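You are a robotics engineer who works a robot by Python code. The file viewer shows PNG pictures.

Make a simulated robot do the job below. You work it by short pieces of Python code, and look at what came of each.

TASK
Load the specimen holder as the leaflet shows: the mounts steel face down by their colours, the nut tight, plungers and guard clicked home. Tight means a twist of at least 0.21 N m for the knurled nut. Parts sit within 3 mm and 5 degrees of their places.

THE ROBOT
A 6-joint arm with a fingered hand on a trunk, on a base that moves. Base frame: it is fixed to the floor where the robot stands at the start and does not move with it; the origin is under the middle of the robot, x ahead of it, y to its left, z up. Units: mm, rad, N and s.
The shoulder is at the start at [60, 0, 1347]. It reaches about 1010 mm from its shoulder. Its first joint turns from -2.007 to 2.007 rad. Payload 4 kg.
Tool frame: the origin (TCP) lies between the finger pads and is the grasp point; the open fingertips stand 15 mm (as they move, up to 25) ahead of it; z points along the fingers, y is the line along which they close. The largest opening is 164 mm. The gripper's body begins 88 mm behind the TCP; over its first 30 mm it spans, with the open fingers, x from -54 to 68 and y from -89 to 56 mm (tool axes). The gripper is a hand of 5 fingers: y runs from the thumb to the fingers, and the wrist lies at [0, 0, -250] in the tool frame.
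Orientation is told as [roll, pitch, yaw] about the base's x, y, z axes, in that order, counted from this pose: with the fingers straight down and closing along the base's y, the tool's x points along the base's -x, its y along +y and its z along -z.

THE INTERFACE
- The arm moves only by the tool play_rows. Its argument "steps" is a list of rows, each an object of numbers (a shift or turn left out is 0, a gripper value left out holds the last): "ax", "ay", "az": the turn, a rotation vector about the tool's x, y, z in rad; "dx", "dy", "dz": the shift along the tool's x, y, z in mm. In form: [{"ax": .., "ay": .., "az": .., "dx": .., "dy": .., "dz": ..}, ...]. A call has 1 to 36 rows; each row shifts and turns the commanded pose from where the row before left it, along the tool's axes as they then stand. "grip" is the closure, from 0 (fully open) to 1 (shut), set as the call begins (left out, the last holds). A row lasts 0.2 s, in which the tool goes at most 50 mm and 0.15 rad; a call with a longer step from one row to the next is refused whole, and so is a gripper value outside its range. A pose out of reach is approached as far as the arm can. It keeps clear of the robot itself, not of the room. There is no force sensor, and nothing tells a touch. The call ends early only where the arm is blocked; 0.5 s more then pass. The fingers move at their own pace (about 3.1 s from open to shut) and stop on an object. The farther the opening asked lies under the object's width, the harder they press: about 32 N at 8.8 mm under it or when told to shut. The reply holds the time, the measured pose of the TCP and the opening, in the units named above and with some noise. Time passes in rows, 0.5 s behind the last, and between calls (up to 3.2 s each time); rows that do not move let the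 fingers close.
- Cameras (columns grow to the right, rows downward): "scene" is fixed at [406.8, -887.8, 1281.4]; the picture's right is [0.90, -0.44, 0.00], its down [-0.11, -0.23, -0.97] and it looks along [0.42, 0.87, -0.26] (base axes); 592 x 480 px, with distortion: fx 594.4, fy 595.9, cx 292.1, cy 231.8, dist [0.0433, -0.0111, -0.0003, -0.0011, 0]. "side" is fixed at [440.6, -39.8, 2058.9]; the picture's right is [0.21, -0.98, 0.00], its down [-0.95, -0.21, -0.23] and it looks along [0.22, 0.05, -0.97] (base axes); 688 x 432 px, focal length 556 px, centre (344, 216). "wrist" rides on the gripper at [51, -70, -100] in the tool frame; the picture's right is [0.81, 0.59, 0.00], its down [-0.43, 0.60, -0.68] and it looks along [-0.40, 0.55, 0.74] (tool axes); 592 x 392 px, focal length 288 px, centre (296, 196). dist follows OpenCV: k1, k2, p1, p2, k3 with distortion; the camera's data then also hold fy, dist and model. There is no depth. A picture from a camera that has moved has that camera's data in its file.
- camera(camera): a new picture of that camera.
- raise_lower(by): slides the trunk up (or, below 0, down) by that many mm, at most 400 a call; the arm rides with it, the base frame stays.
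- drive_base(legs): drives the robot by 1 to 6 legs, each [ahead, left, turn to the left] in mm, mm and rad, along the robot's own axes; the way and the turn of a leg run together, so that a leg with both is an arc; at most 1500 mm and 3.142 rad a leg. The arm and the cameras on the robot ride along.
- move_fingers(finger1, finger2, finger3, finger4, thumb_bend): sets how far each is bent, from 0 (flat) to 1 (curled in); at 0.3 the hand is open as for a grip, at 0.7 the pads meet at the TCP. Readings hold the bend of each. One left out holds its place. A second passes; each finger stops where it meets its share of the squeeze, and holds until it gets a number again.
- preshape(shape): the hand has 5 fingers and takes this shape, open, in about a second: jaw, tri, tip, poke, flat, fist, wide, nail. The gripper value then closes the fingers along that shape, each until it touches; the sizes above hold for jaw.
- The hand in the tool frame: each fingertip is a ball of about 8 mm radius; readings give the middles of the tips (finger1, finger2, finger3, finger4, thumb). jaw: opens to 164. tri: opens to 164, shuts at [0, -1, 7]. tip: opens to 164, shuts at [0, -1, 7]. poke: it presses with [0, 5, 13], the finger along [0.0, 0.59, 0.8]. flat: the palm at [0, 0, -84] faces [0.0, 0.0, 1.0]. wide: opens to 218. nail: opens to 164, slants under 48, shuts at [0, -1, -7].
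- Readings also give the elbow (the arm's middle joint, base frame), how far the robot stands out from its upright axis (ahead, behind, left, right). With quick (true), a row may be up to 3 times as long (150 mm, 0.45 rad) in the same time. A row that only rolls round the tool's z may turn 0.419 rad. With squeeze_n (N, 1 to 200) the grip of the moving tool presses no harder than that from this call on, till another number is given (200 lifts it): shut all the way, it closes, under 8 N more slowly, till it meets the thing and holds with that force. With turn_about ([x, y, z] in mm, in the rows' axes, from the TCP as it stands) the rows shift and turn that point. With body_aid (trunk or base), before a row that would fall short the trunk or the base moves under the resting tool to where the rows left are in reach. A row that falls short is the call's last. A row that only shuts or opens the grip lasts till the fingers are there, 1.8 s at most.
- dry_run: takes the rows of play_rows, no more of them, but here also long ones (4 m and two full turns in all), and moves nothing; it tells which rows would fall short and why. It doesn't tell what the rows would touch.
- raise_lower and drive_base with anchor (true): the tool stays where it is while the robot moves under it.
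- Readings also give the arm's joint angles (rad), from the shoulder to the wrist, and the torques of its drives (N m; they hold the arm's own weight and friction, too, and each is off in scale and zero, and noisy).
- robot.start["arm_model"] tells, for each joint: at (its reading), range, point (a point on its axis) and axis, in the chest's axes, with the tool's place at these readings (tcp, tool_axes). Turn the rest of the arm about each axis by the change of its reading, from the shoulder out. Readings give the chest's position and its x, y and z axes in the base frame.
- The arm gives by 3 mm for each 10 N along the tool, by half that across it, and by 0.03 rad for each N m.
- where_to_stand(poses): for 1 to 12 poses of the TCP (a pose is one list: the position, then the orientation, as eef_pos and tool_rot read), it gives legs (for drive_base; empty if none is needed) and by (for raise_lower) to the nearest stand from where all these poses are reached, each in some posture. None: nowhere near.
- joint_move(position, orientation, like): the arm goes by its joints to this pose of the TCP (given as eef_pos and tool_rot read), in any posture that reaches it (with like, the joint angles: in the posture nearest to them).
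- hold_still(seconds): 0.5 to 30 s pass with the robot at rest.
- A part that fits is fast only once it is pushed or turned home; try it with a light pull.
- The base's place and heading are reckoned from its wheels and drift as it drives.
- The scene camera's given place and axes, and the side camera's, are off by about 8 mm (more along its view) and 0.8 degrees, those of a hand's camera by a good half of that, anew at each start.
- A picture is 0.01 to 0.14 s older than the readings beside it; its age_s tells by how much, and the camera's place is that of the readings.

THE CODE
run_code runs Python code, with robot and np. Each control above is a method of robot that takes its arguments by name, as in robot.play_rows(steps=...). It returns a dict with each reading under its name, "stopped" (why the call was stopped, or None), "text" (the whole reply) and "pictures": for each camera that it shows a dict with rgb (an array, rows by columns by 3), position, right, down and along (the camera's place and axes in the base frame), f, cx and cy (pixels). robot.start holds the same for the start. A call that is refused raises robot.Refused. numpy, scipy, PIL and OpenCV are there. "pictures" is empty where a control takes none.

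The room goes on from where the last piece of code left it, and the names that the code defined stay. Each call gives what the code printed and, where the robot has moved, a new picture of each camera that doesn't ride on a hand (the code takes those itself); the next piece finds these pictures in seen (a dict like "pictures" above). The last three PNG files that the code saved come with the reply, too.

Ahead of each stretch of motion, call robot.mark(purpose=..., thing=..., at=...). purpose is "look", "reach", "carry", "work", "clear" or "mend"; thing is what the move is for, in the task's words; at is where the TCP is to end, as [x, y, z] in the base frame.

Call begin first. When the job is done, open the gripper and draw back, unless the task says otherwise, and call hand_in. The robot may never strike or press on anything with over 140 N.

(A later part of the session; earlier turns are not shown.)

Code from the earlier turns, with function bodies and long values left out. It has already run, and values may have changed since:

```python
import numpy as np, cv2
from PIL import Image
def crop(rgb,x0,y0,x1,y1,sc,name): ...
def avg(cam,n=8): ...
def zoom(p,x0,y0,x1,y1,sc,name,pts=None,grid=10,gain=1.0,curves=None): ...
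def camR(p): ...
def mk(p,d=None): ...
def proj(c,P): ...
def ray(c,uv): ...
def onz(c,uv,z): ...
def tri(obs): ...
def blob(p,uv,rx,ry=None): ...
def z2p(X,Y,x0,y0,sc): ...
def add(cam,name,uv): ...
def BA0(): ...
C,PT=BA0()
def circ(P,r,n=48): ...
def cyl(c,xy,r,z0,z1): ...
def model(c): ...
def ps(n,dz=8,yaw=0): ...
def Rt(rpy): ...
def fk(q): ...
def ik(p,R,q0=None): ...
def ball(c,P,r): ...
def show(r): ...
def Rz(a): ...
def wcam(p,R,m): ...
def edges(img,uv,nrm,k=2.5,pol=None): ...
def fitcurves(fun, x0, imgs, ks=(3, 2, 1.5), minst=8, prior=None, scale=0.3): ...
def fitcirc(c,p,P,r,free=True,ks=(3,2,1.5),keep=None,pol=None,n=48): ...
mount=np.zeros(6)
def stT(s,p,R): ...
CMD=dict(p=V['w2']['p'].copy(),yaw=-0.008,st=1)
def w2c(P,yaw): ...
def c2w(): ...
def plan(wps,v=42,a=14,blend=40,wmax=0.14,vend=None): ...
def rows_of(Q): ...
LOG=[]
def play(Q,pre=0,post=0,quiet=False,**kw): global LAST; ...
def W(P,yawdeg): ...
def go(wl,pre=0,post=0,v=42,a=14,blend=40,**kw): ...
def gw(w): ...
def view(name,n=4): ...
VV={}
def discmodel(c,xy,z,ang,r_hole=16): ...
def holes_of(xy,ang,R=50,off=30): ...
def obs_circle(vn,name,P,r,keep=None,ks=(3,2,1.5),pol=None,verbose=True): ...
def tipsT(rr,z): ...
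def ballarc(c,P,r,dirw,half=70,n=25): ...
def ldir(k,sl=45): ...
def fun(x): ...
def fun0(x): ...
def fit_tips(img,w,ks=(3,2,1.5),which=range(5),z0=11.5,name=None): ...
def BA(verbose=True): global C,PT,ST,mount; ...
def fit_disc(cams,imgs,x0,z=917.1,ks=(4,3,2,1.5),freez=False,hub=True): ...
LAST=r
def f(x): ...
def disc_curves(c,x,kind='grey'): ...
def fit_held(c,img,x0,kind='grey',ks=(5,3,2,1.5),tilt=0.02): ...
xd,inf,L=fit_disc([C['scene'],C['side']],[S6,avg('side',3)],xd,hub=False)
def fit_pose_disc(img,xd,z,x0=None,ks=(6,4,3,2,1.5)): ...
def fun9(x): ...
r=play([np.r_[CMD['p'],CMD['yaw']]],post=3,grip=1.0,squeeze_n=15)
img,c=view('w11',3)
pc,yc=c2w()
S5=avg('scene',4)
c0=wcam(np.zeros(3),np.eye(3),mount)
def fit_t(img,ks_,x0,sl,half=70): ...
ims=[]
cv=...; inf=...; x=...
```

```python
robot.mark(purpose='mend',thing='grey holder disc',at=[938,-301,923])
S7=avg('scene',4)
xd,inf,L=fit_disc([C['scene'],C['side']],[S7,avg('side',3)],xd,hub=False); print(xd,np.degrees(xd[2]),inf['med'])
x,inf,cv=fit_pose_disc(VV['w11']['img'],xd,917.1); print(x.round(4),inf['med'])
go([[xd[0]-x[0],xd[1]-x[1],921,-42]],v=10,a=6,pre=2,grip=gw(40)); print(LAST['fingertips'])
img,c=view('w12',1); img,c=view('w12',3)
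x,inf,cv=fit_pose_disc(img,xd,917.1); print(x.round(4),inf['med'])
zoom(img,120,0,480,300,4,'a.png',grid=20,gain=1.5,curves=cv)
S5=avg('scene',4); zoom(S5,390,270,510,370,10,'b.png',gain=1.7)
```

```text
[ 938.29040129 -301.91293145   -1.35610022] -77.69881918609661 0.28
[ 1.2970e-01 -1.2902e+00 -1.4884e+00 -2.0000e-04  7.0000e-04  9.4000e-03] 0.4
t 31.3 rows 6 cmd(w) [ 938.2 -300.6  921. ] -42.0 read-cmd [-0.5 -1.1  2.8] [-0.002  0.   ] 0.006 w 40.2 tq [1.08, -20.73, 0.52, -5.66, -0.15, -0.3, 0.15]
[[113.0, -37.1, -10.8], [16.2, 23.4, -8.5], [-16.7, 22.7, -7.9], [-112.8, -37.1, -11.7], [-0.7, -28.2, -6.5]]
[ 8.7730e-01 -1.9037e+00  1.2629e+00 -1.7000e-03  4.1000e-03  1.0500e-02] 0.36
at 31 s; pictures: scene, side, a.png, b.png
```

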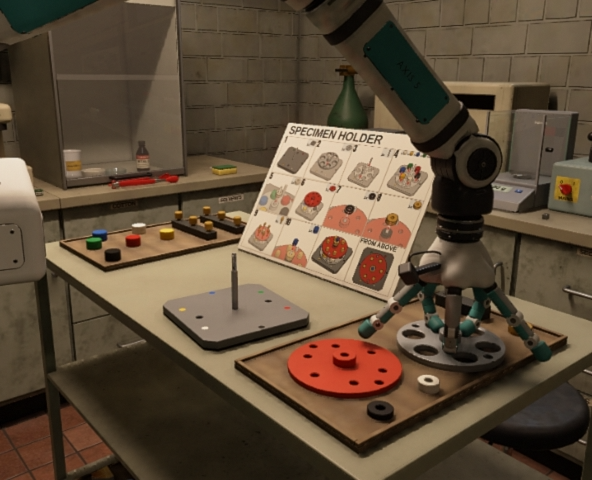

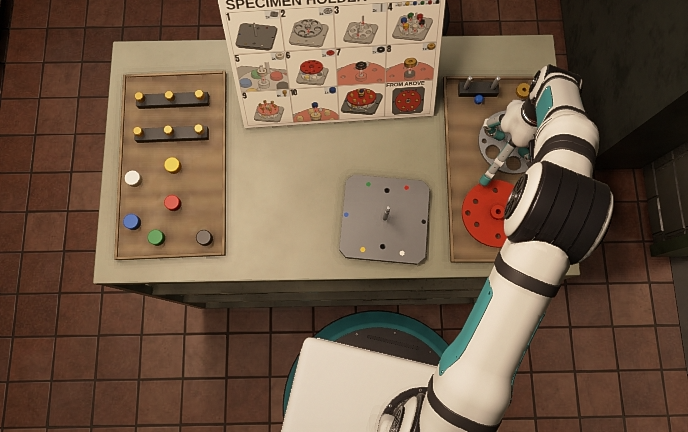

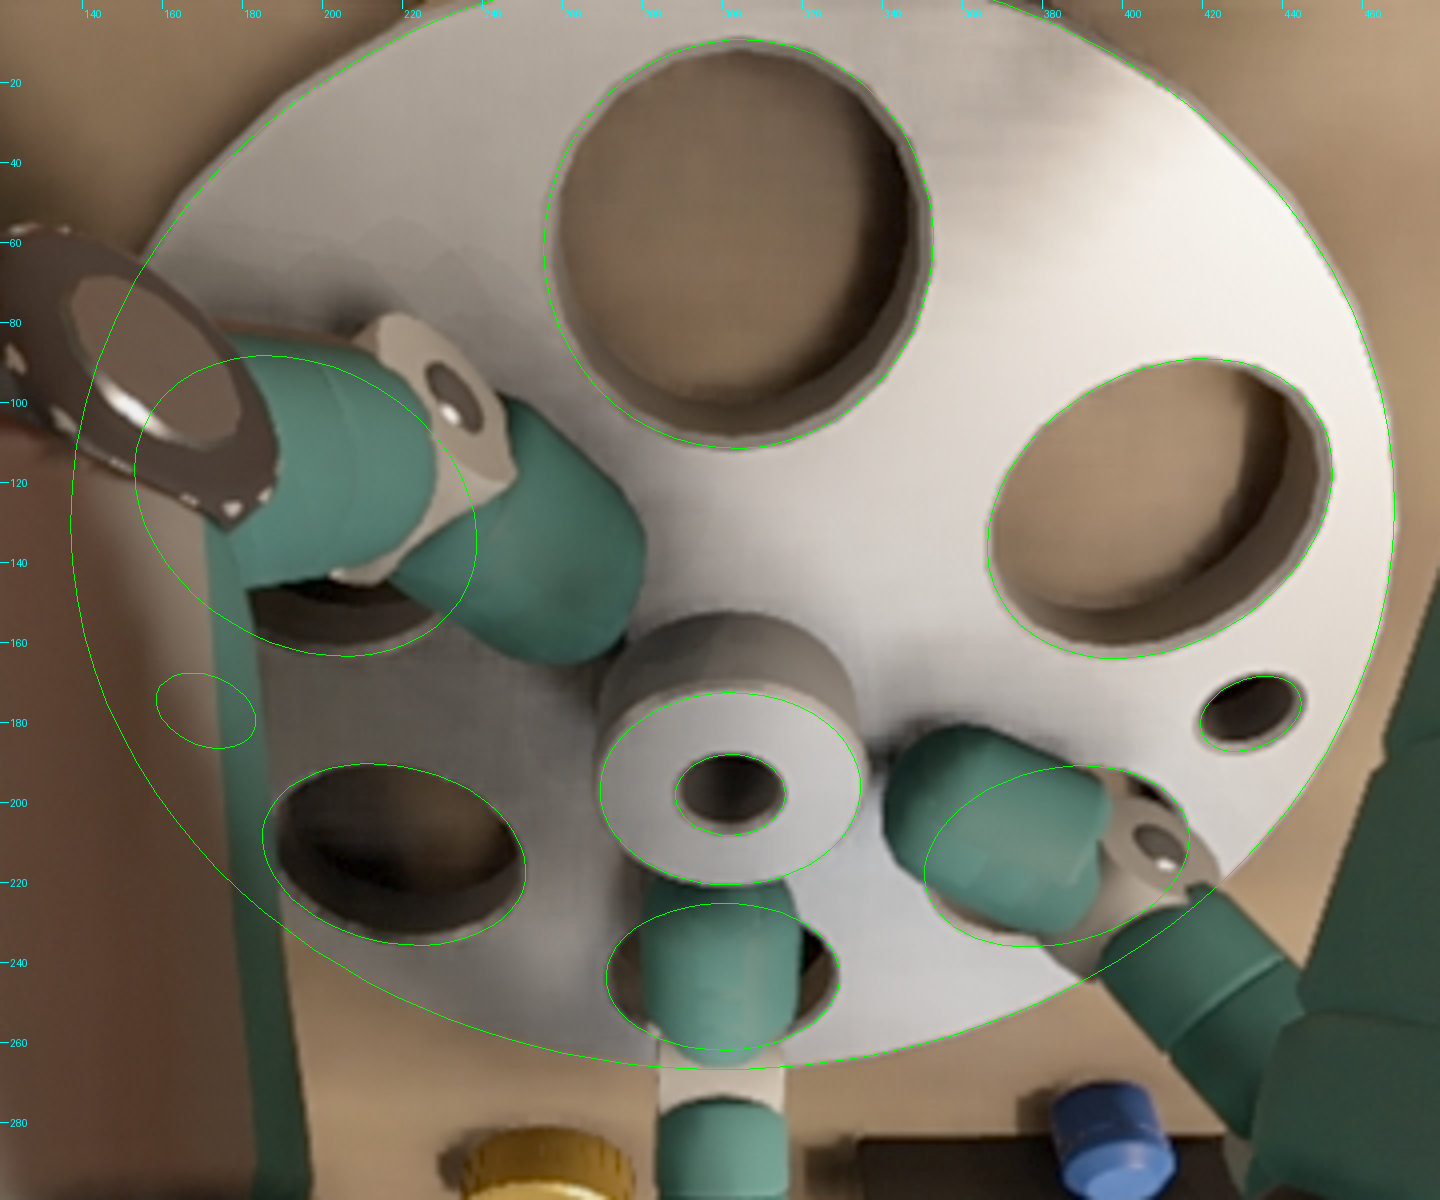

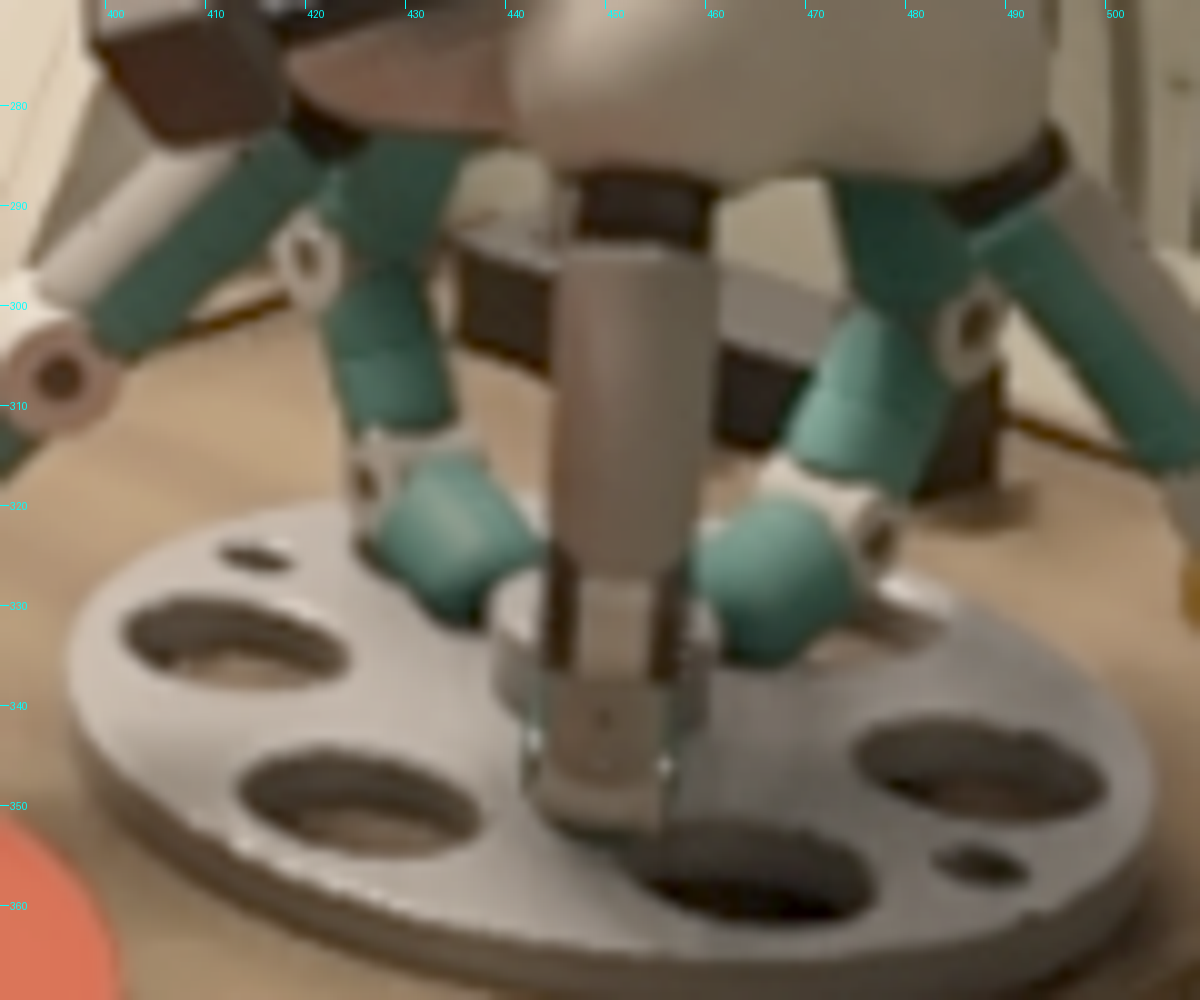

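```python
r=play([np.r_[CMD['p'],CMD['yaw']]],post=2,grip=1.0,squeeze_n=20); print(r['fingertips'],r['bend'])
img,c=view('w13',1); img,c=view('w13',2)
x,inf,cv=fit_pose_disc(img,xd,917.1); print(x.round(4),inf['med'])
zoom(img,220,110,400,270,4.2,'t1.png',grid=20,gain=1.6)
robot.mark(purpose='carry',thing='grey holder disc',at=[709,-66,932])
pc,yc=c2w()
go([[pc[0],pc[1],929,-42]],v=4,a=4); print(LAST['fingertips'],LAST['bend'])
img,c=view('w14',1); img,c=view('w14',2)
pc,yc=c2w()
x,inf,cv=fit_held(c,img,[pc[0],pc[1]-1,pc[2]-6,xd[2]-0.01,0,0],ks=(8,5,3,2,1.5)); print((x[:3]-pc).round(2),np.degrees(x[3]).round(2),x[4:].round(4),inf['med'])
zoom(img,220,110,400,270,4.2,'t2.png',grid=20,gain=1.6,curves=cv)
Image.fromarray(np.hstack([np.array(Image.open(n)) for n in('t1.png','t2.png')])).save('a.png')
S5=avg('scene',4); zoom(S5,360,260,550,380,8,'b.png',gain=1.7,curves=disc_curves(C['scene'],[xd[0],xd[1],917.1,xd[2],0,0])[:1])
```

```text
t 32.4 rows 3 cmd(w) [ 938.2 -300.6  921. ] -42.0 read-cmd [-0.1 -2.6  2.6] [-0.002 -0.002] 0.006 w 27.5 tq [0.64, -21.43, 0.46, -5.31, -0.22, -0.15, 0.15]
[[112.9, -37.1, -10.1], [13.6, 18.3, -8.5], [-12.1, 16.0, -7.8], [-111.2, -37.5, -10.0], [-0.7, -20.7, -7.7]] [0.0, 0.7, 0.7, 0.0, 0.58]
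[ 1.8782e+00 -1.9647e+00  1.0035e+00 -8.0000e-04  2.0000e-03  1.0400e-02] 0.36
t 33.4 rows 3 cmd(w) [ 938.2 -300.6  929. ] -42.0 read-cmd [-2.  -0.6 -1.9] [-0.004  0.   ] 0.008 w 22.8 tq [-0.59, -25.87, 0.52, -7.29, -0.03, 0.07, 0.25]
[[100.0, -32.6, -0.2], [12.1, 16.3, -8.4], [-11.3, 15.4, -7.6], [-100.7, -31.3, 0.1], [0.4, -17.9, -7.9]] [0.16, 0.71, 0.71, 0.17, 0.59]
[-1.64  1.13 -8.45] -78.75 [ 0.002  -0.0024] 0.39
at 33 s; pictures: scene, side, t2.png, a.png, b.png
```

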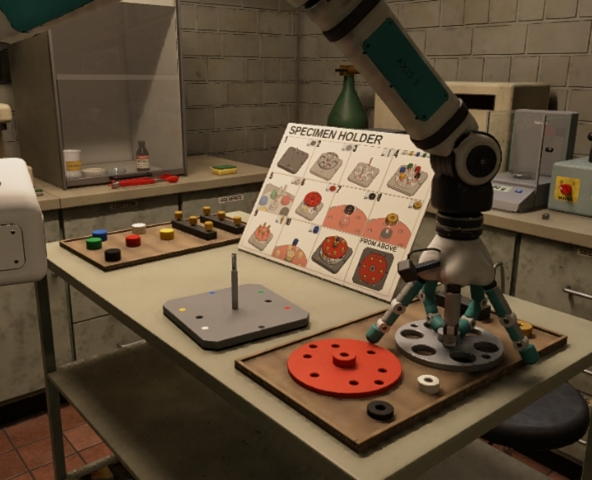

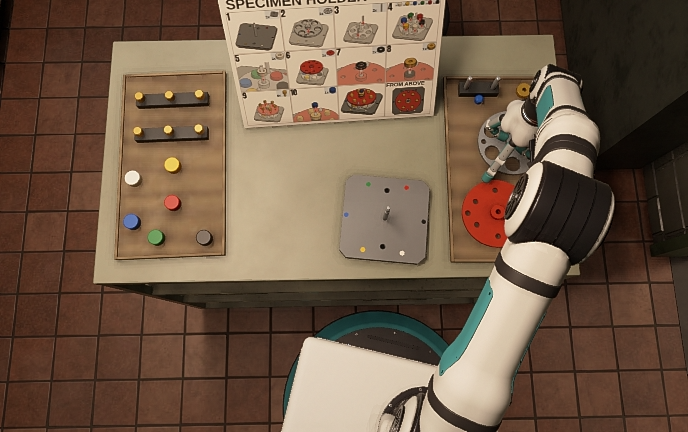

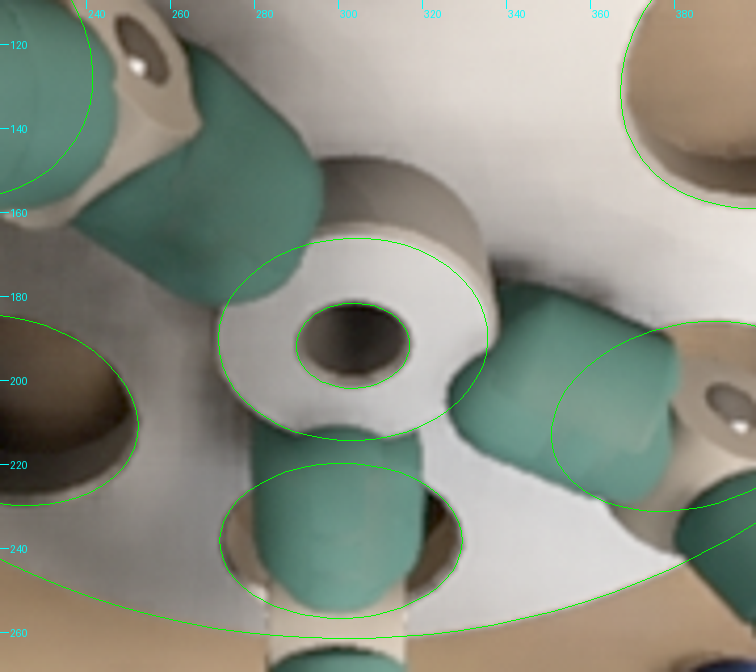

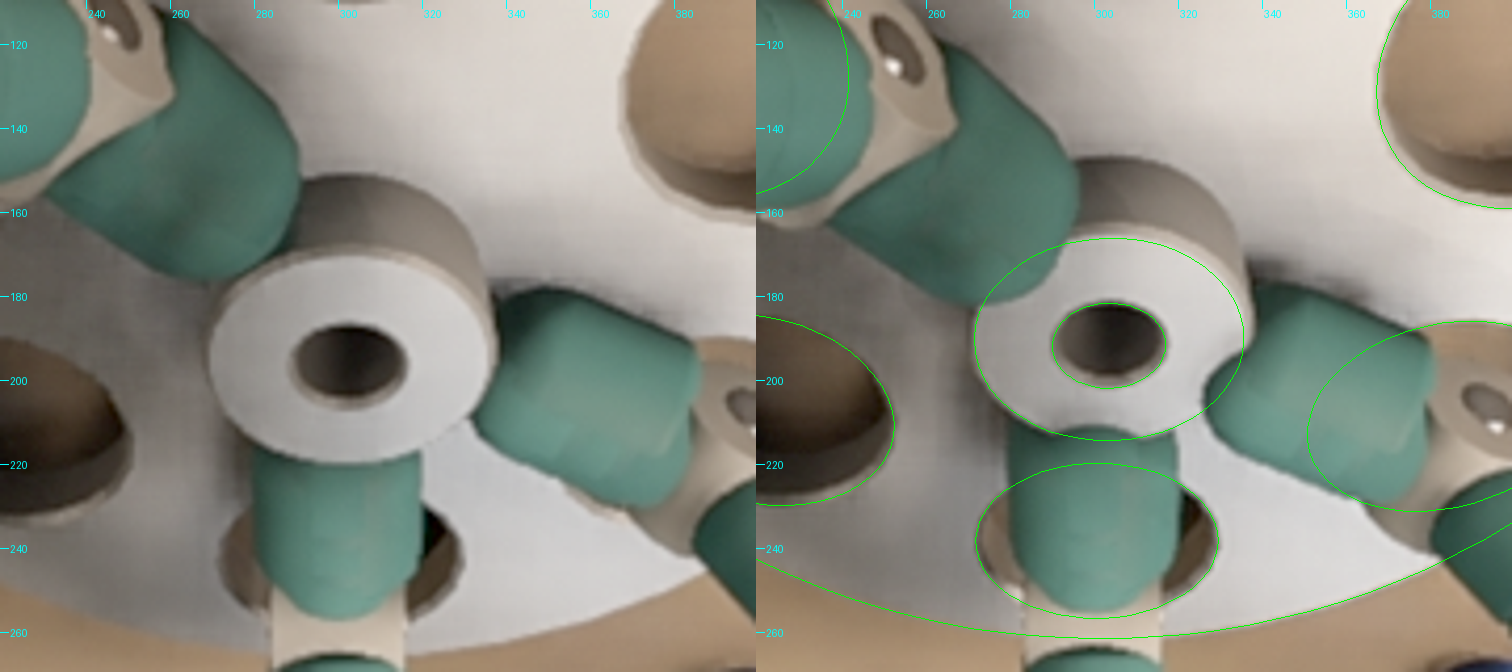

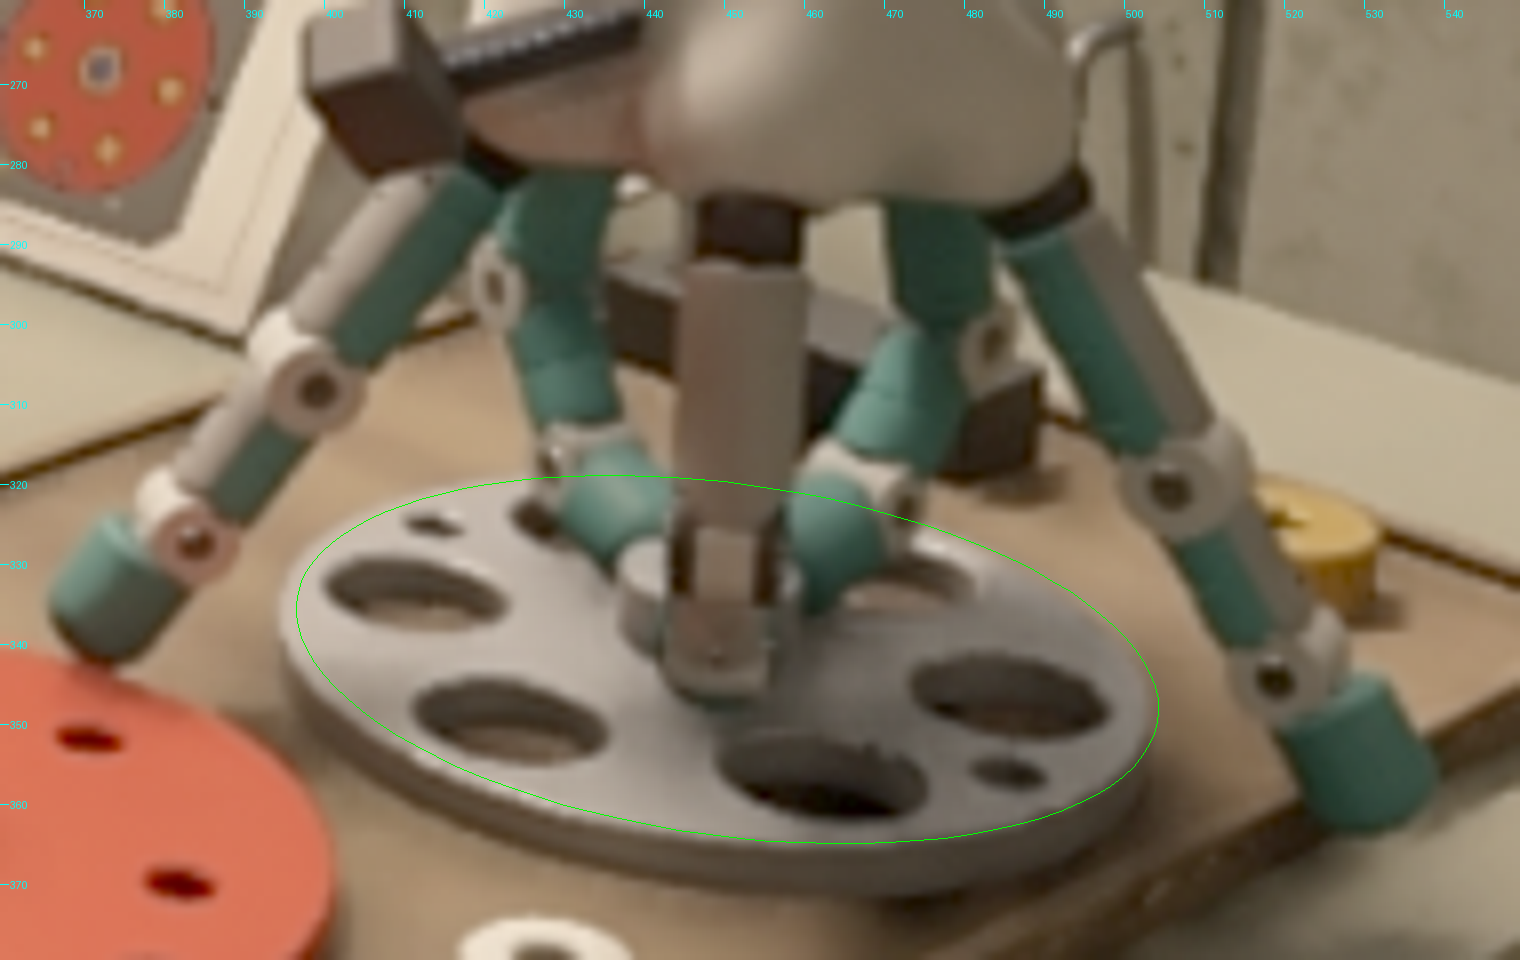

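```python
r=robot.hold_still(seconds=1.0); LAST=r; show(r); print(r['bend'])
img,c=view('w15',2)
x2,inf,cv=fit_held(c,img,x,ks=(8,5,3,2,1.5)); print((x2[:3]-pc).round(2),np.degrees(x2[3]).round(2),x2[4:].round(4),inf['med'])
zoom(img,220,110,400,270,7,'a.png',grid=20,gain=1.6,curves=cv)
for n in('w12','w13','w14','w15'): print(n,fit_t(VV[n]['img'],(1,4),[-2,23 if n!='w12' else 30,10.3],80,80)[0].round(2))
```

```text
{'stopped': None, 'time_s': 34.4, 'eef_pos': [937.9, -303.6, 927.0], 'tool_rot': [-0.004, 0.0, -0.726], 'grip_width': 22.3, 'fingertips': [[100.0, -32.6, -0.2], [12.1, 16.3, -8.4], [-11.2, 13.9, -7.6], [-100.7, -31.3, 0.1], [0.4, -17.9, -7.9]], 'joint angles': [0.175, 0.946, 0.0, 1.429, -0.005, 0.768, -1.019], 'joint torques': [-0.42, -26.54, 0.66, -7.67, 0.12, -0.02, 0.22], 'chest position': [272.3, -192.5, 1269.0], 'robot x, y, heading': [268.8, -189.9, -0.011]}
[0.17, 0.71, 0.71, 0.17, 0.59]
[-1.82  1.01 -8.73] -78.78 [ 0.0015 -0.0014] 0.37
w12 [-0.78 30.77 10.4 ]
w13 [-0.79 23.93 10.21]
w14 [-1.17 20.12 10.21]
w15 [-1.23 22.86 10.51]
at 34 s; pictures: scene, side, a.png
```

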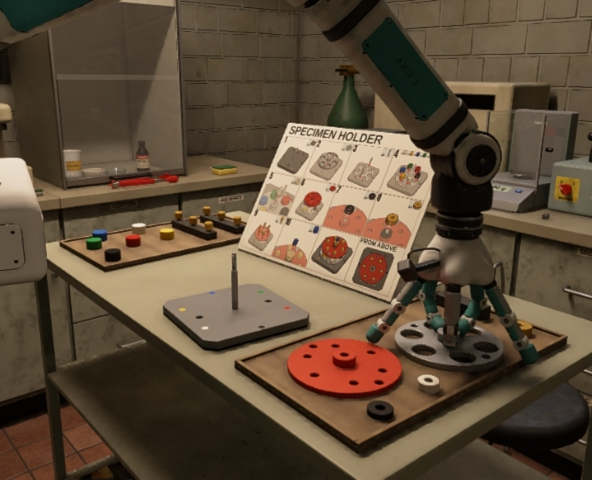

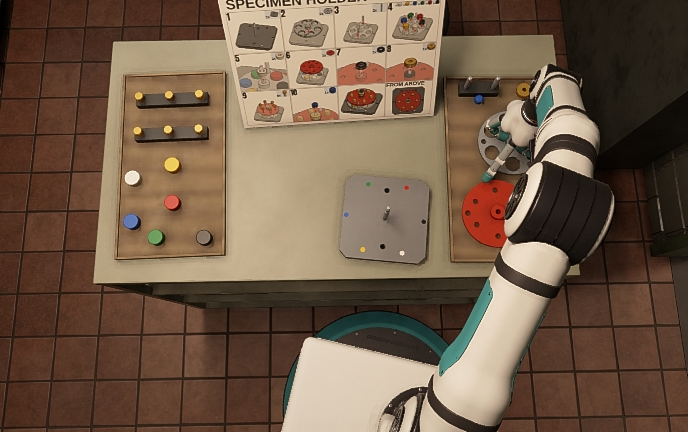

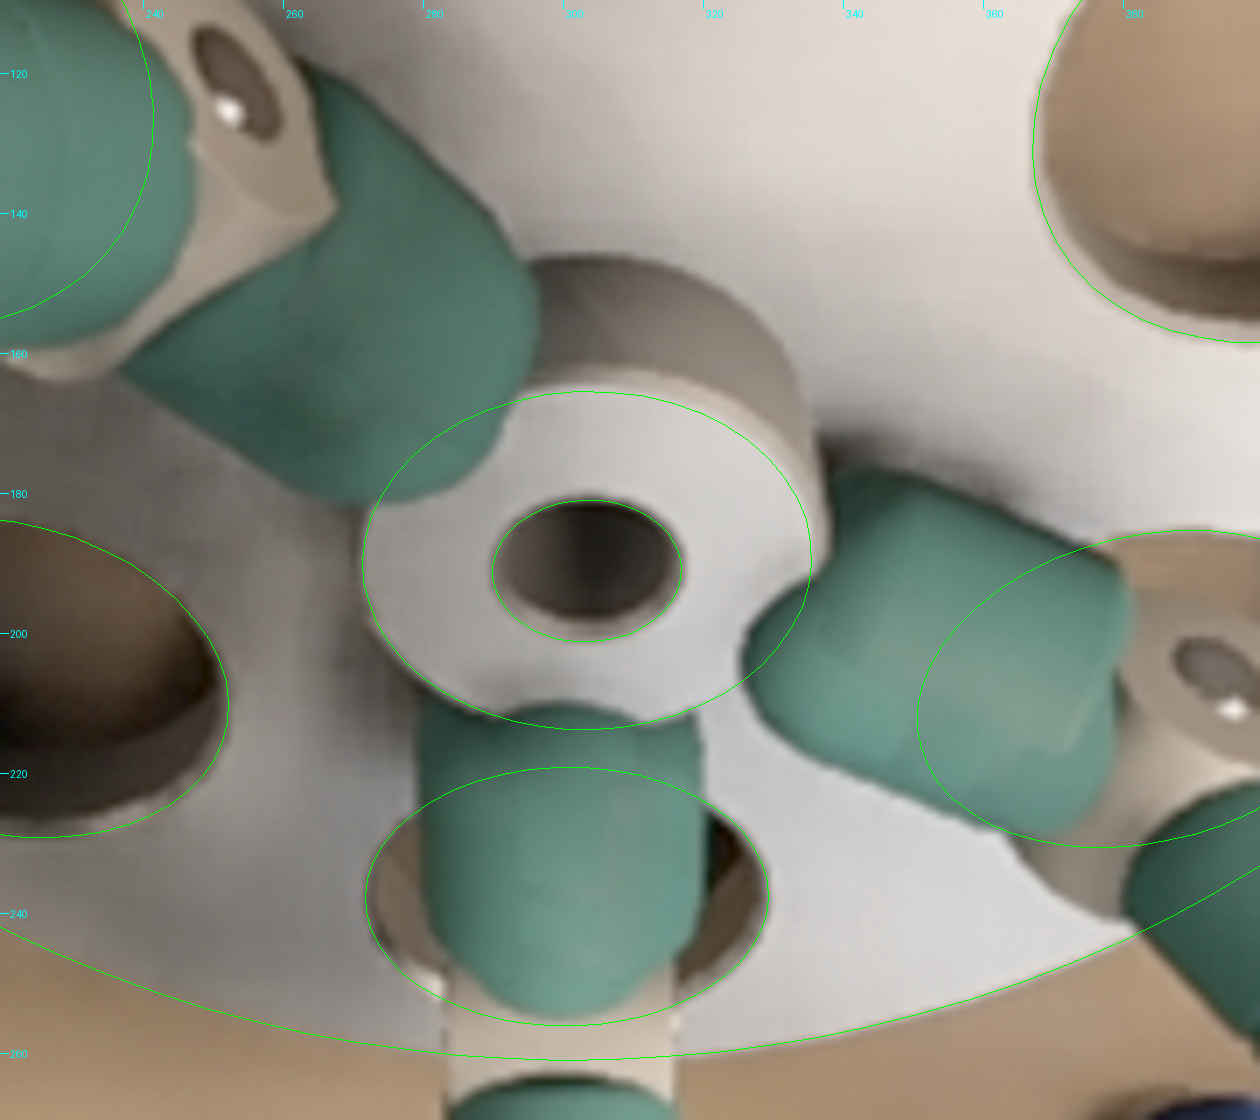

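```python
robot.mark(purpose='mend',thing='grey holder disc',at=[938,-301,922])
pc,yc=c2w()
go([[pc[0],pc[1],920,-42]],v=4,a=4,squeeze_n=9); print(LAST['fingertips'],LAST['bend'])
img,c=view('w16',1); img,c=view('w16',2)
pc,yc=c2w()
x,inf,cv=fit_held(c,img,[pc[0]-1,pc[1]+1,pc[2]-7,xd[2]-0.01,0,0],ks=(8,5,3,2,1.5)); print((x[:3]-pc).round(2),np.degrees(x[3]).round(2),x[4:].round(4),inf['med'])
zoom(img,220,110,400,270,7,'a.png',grid=20,gain=1.6,curves=cv)
S5=avg('scene',4); zoom(S5,360,260,550,380,8,'b.png',gain=1.7,curves=disc_curves(C['scene'],[xd[0],xd[1],917.1,xd[2],0,0])[:1])
```

```text
t 35.7 rows 4 cmd(w) [ 938.2 -300.6  920. ] -42.0 read-cmd [-0.8 -0.5  4.3] [-0.008  0.002] 0.004 w 23.2 tq [-0.31, -19.45, 0.41, -6.21, 0.23, -1.17, 0.07]
[[100.0, -31.2, -0.4], [12.1, 16.3, -8.4], [-11.4, 14.4, -9.5], [-100.7, -31.3, 0.1], [-0.2, -19.7, -7.2]] [0.16, 0.71, 0.72, 0.17, 0.58]
[-2.46  0.71 -6.08] -78.76 [ 0.0003 -0.0046] 0.41
at 36 s; pictures: scene, side, a.png, b.png
```

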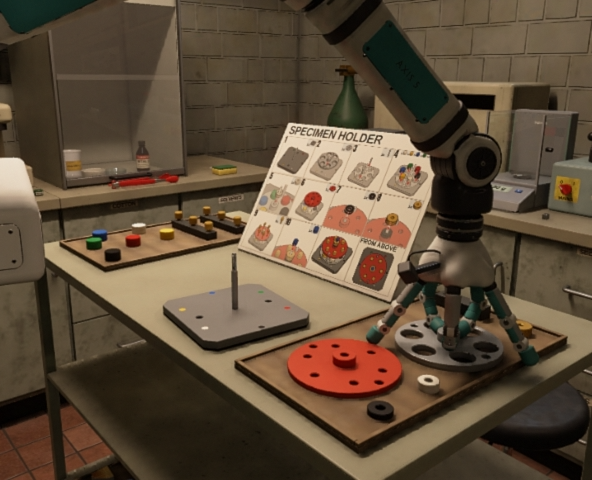

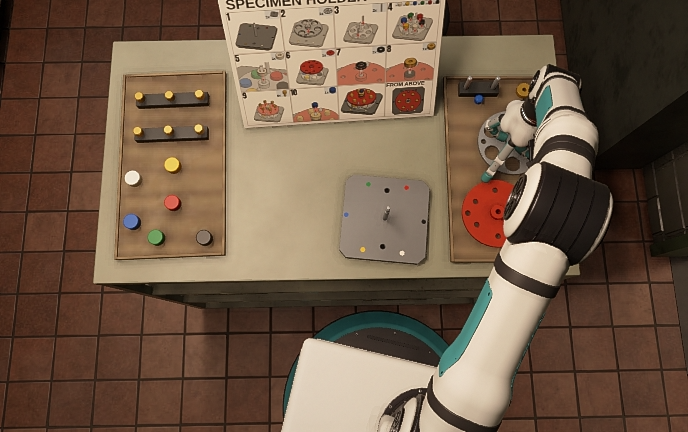

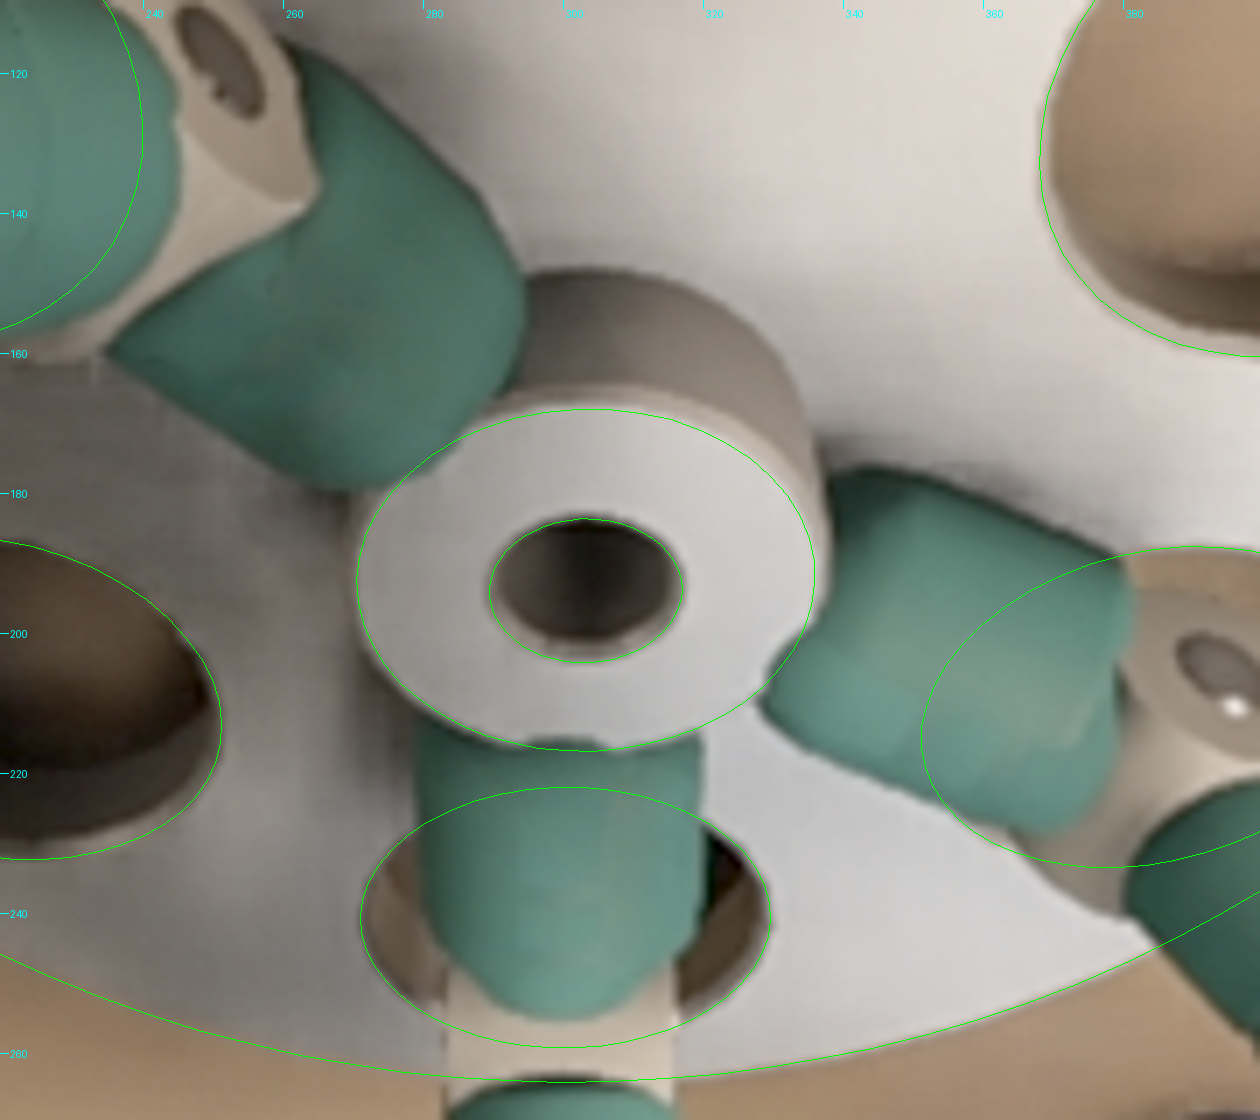

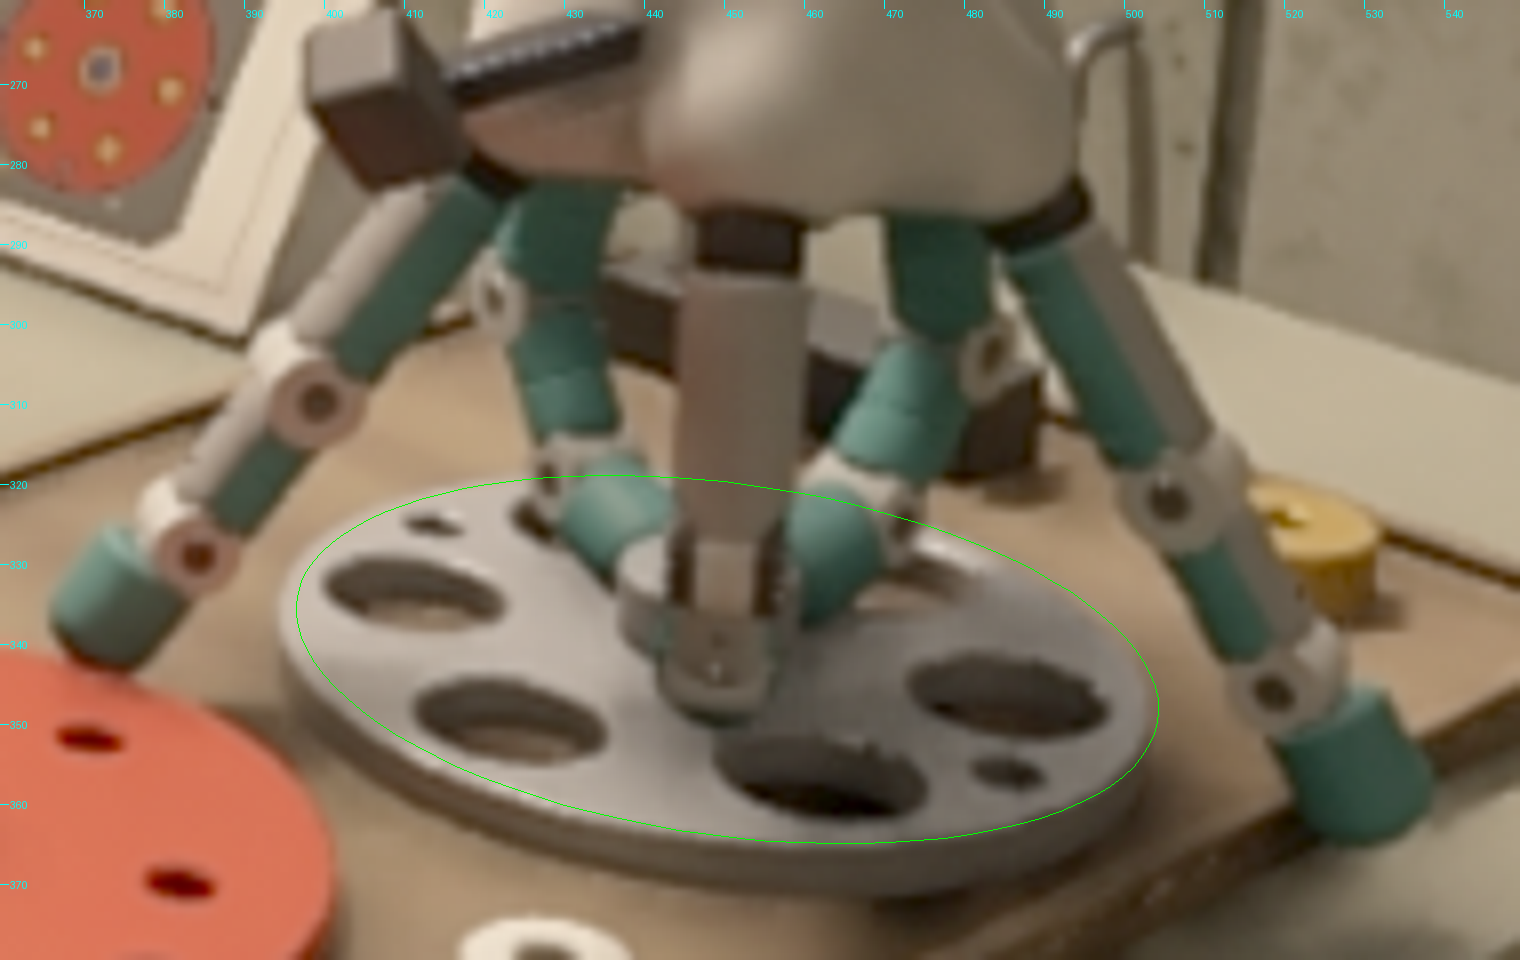

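```python
robot.mark(purpose='carry',thing='grey holder disc',at=[709,-66,932])
pc,yc=c2w()
go([[pc[0],pc[1],934,-42]],v=4,a=4,squeeze_n=20); print(LAST['fingertips'],LAST['bend'])
img,c=view('w17',1); img,c=view('w17',2)
pc,yc=c2w()
x,inf,cv=fit_held(c,img,[pc[0]-1,pc[1]+1,pc[2]-9,xd[2]-0.01,0,0],ks=(10,8,5,3,2,1.5)); print((x[:3]-pc).round(2),np.degrees(x[3]).round(2),x[4:].round(4),inf['med'])
zoom(img,220,110,400,270,7,'a.png',grid=20,gain=1.6,curves=cv)
S5=avg('scene',4); zoom(S5,360,260,550,380,8,'b.png',gain=1.7,curves=disc_curves(C['scene'],[xd[0]-2,xd[1]+1.8,917.1,xd[2],0,0])[:1])
```

```text
t 37.3 rows 5 cmd(w) [ 938.2 -300.6  934. ] -42.0 read-cmd [-0.7 -2.1  1.1] [-0.005 -0.001] 0.005 w 19.1 tq [0.75, -29.08, 0.67, -8.99, -0.13, 0.11, 0.15]
[[99.6, -33.0, -0.5], [11.0, 15.8, -7.1], [-11.8, 14.2, -7.0], [-94.7, -30.8, 3.2], [-0.2, -19.0, -7.0]] [0.16, 0.7, 0.71, 0.2, 0.59]
[-2.07  0.88 -7.79] -79.91 [-0.0157  0.0047] 0.37
at 37 s; pictures: scene, side, a.png, b.png
```

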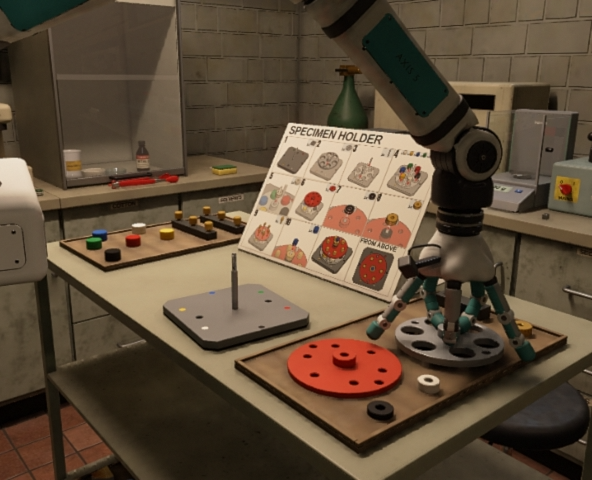

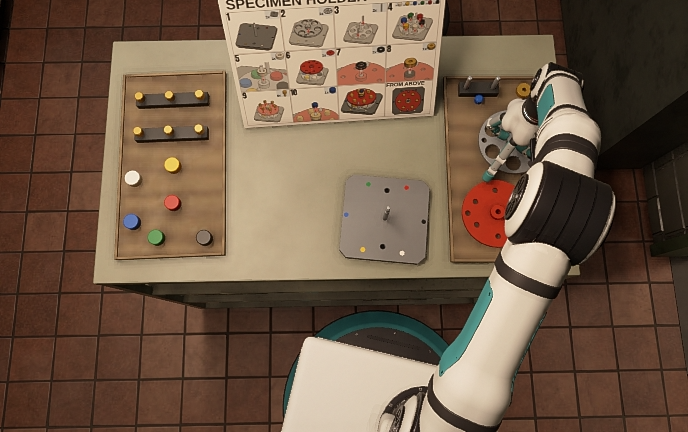

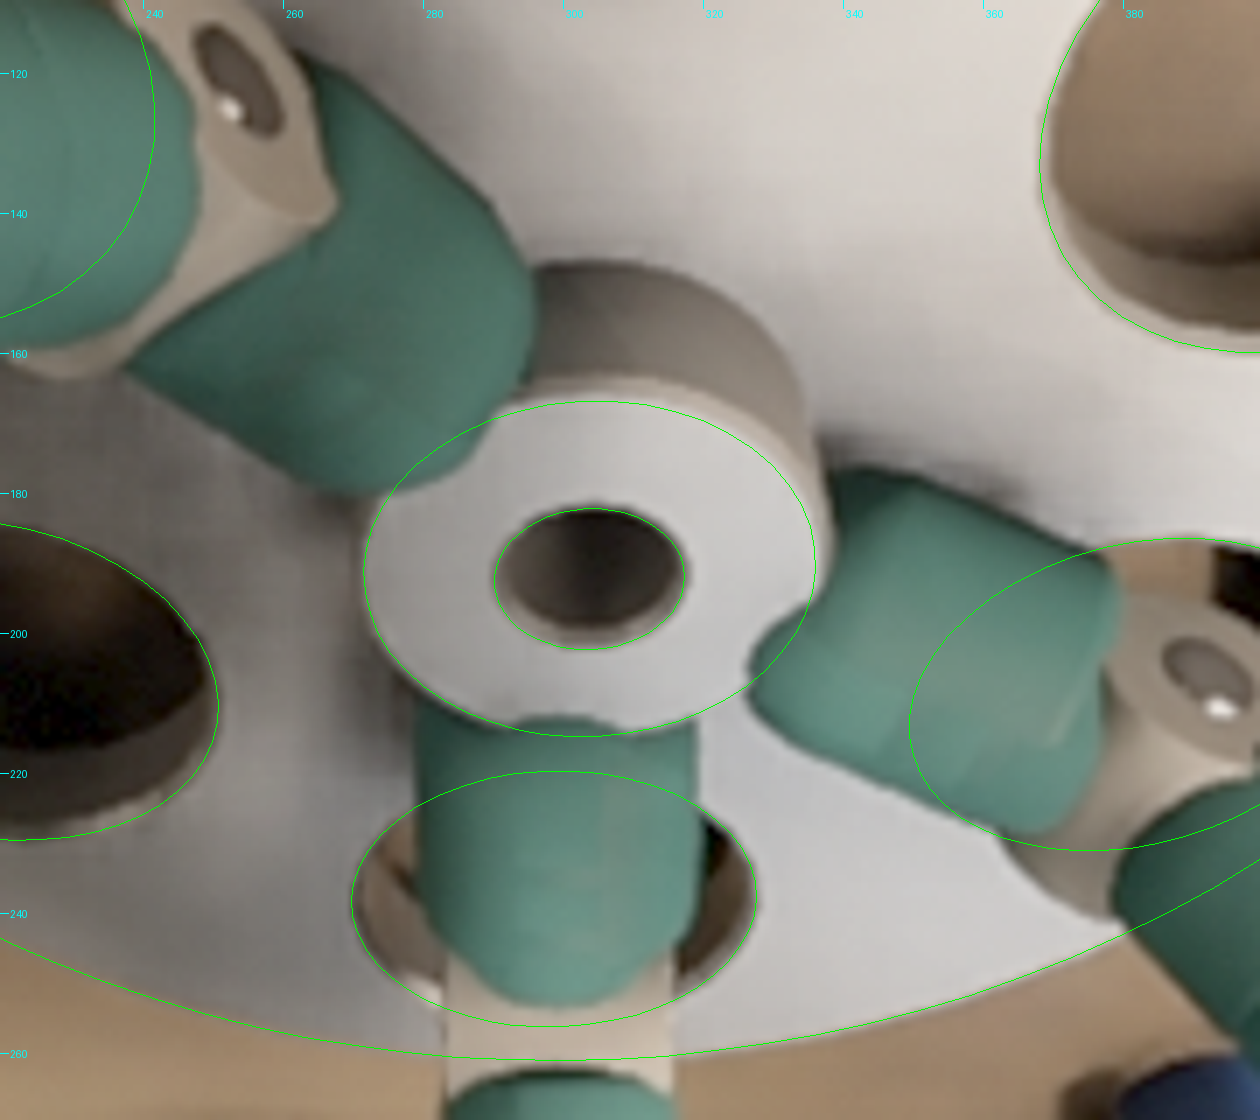

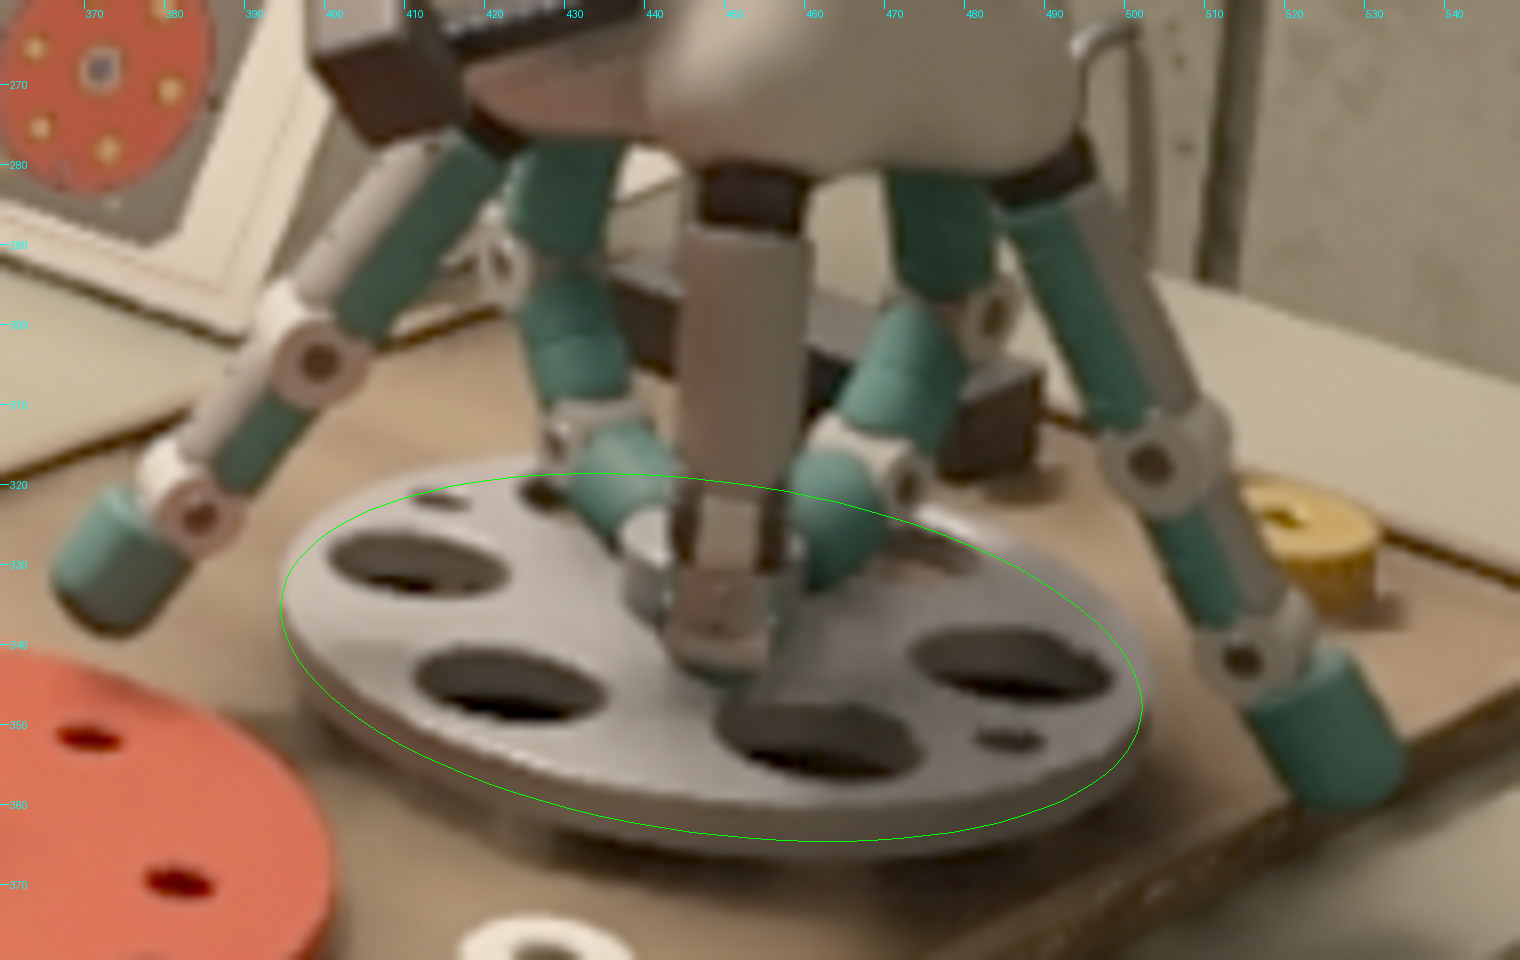

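```python
r=robot.hold_still(seconds=1.0); LAST=r; show(r); print(r['bend'])
img,c=view('w18',3)
x2,inf,cv=fit_held(c,img,x,ks=(5,3,2,1.5)); print((x2[:3]-pc).round(2),np.degrees(x2[3]).round(2),x2[4:].round(4),inf['med'])
zoom(img,120,0,480,300,4,'a.png',grid=20,gain=1.3,curves=cv)
```

```text
{'stopped': None, 'time_s': 38.3, 'eef_pos': [938.8, -305.3, 934.4], 'tool_rot': [-0.005, -0.001, -0.729], 'grip_width': 18.8, 'fingertips': [[99.6, -33.0, -0.5], [10.8, 15.9, -5.8], [-11.8, 14.2, -7.0], [-94.7, -30.8, 3.2], [-0.2, -19.0, -7.0]], 'joint angles': [0.175, 0.93, 0.0, 1.436, -0.005, 0.775, -1.019], 'joint torques': [0.29, -30.42, 0.53, -9.68, -0.13, -0.05, 0.19], 'chest position': [271.8, -192.1, 1268.1], 'robot x, y, heading': [268.8, -189.9, -0.011]}
[0.16, 0.7, 0.71, 0.2, 0.59]
[-2.3   0.78 -8.07] -79.48 [-0.0149  0.008 ] 0.38
at 38 s; pictures: scene, side, a.png
```

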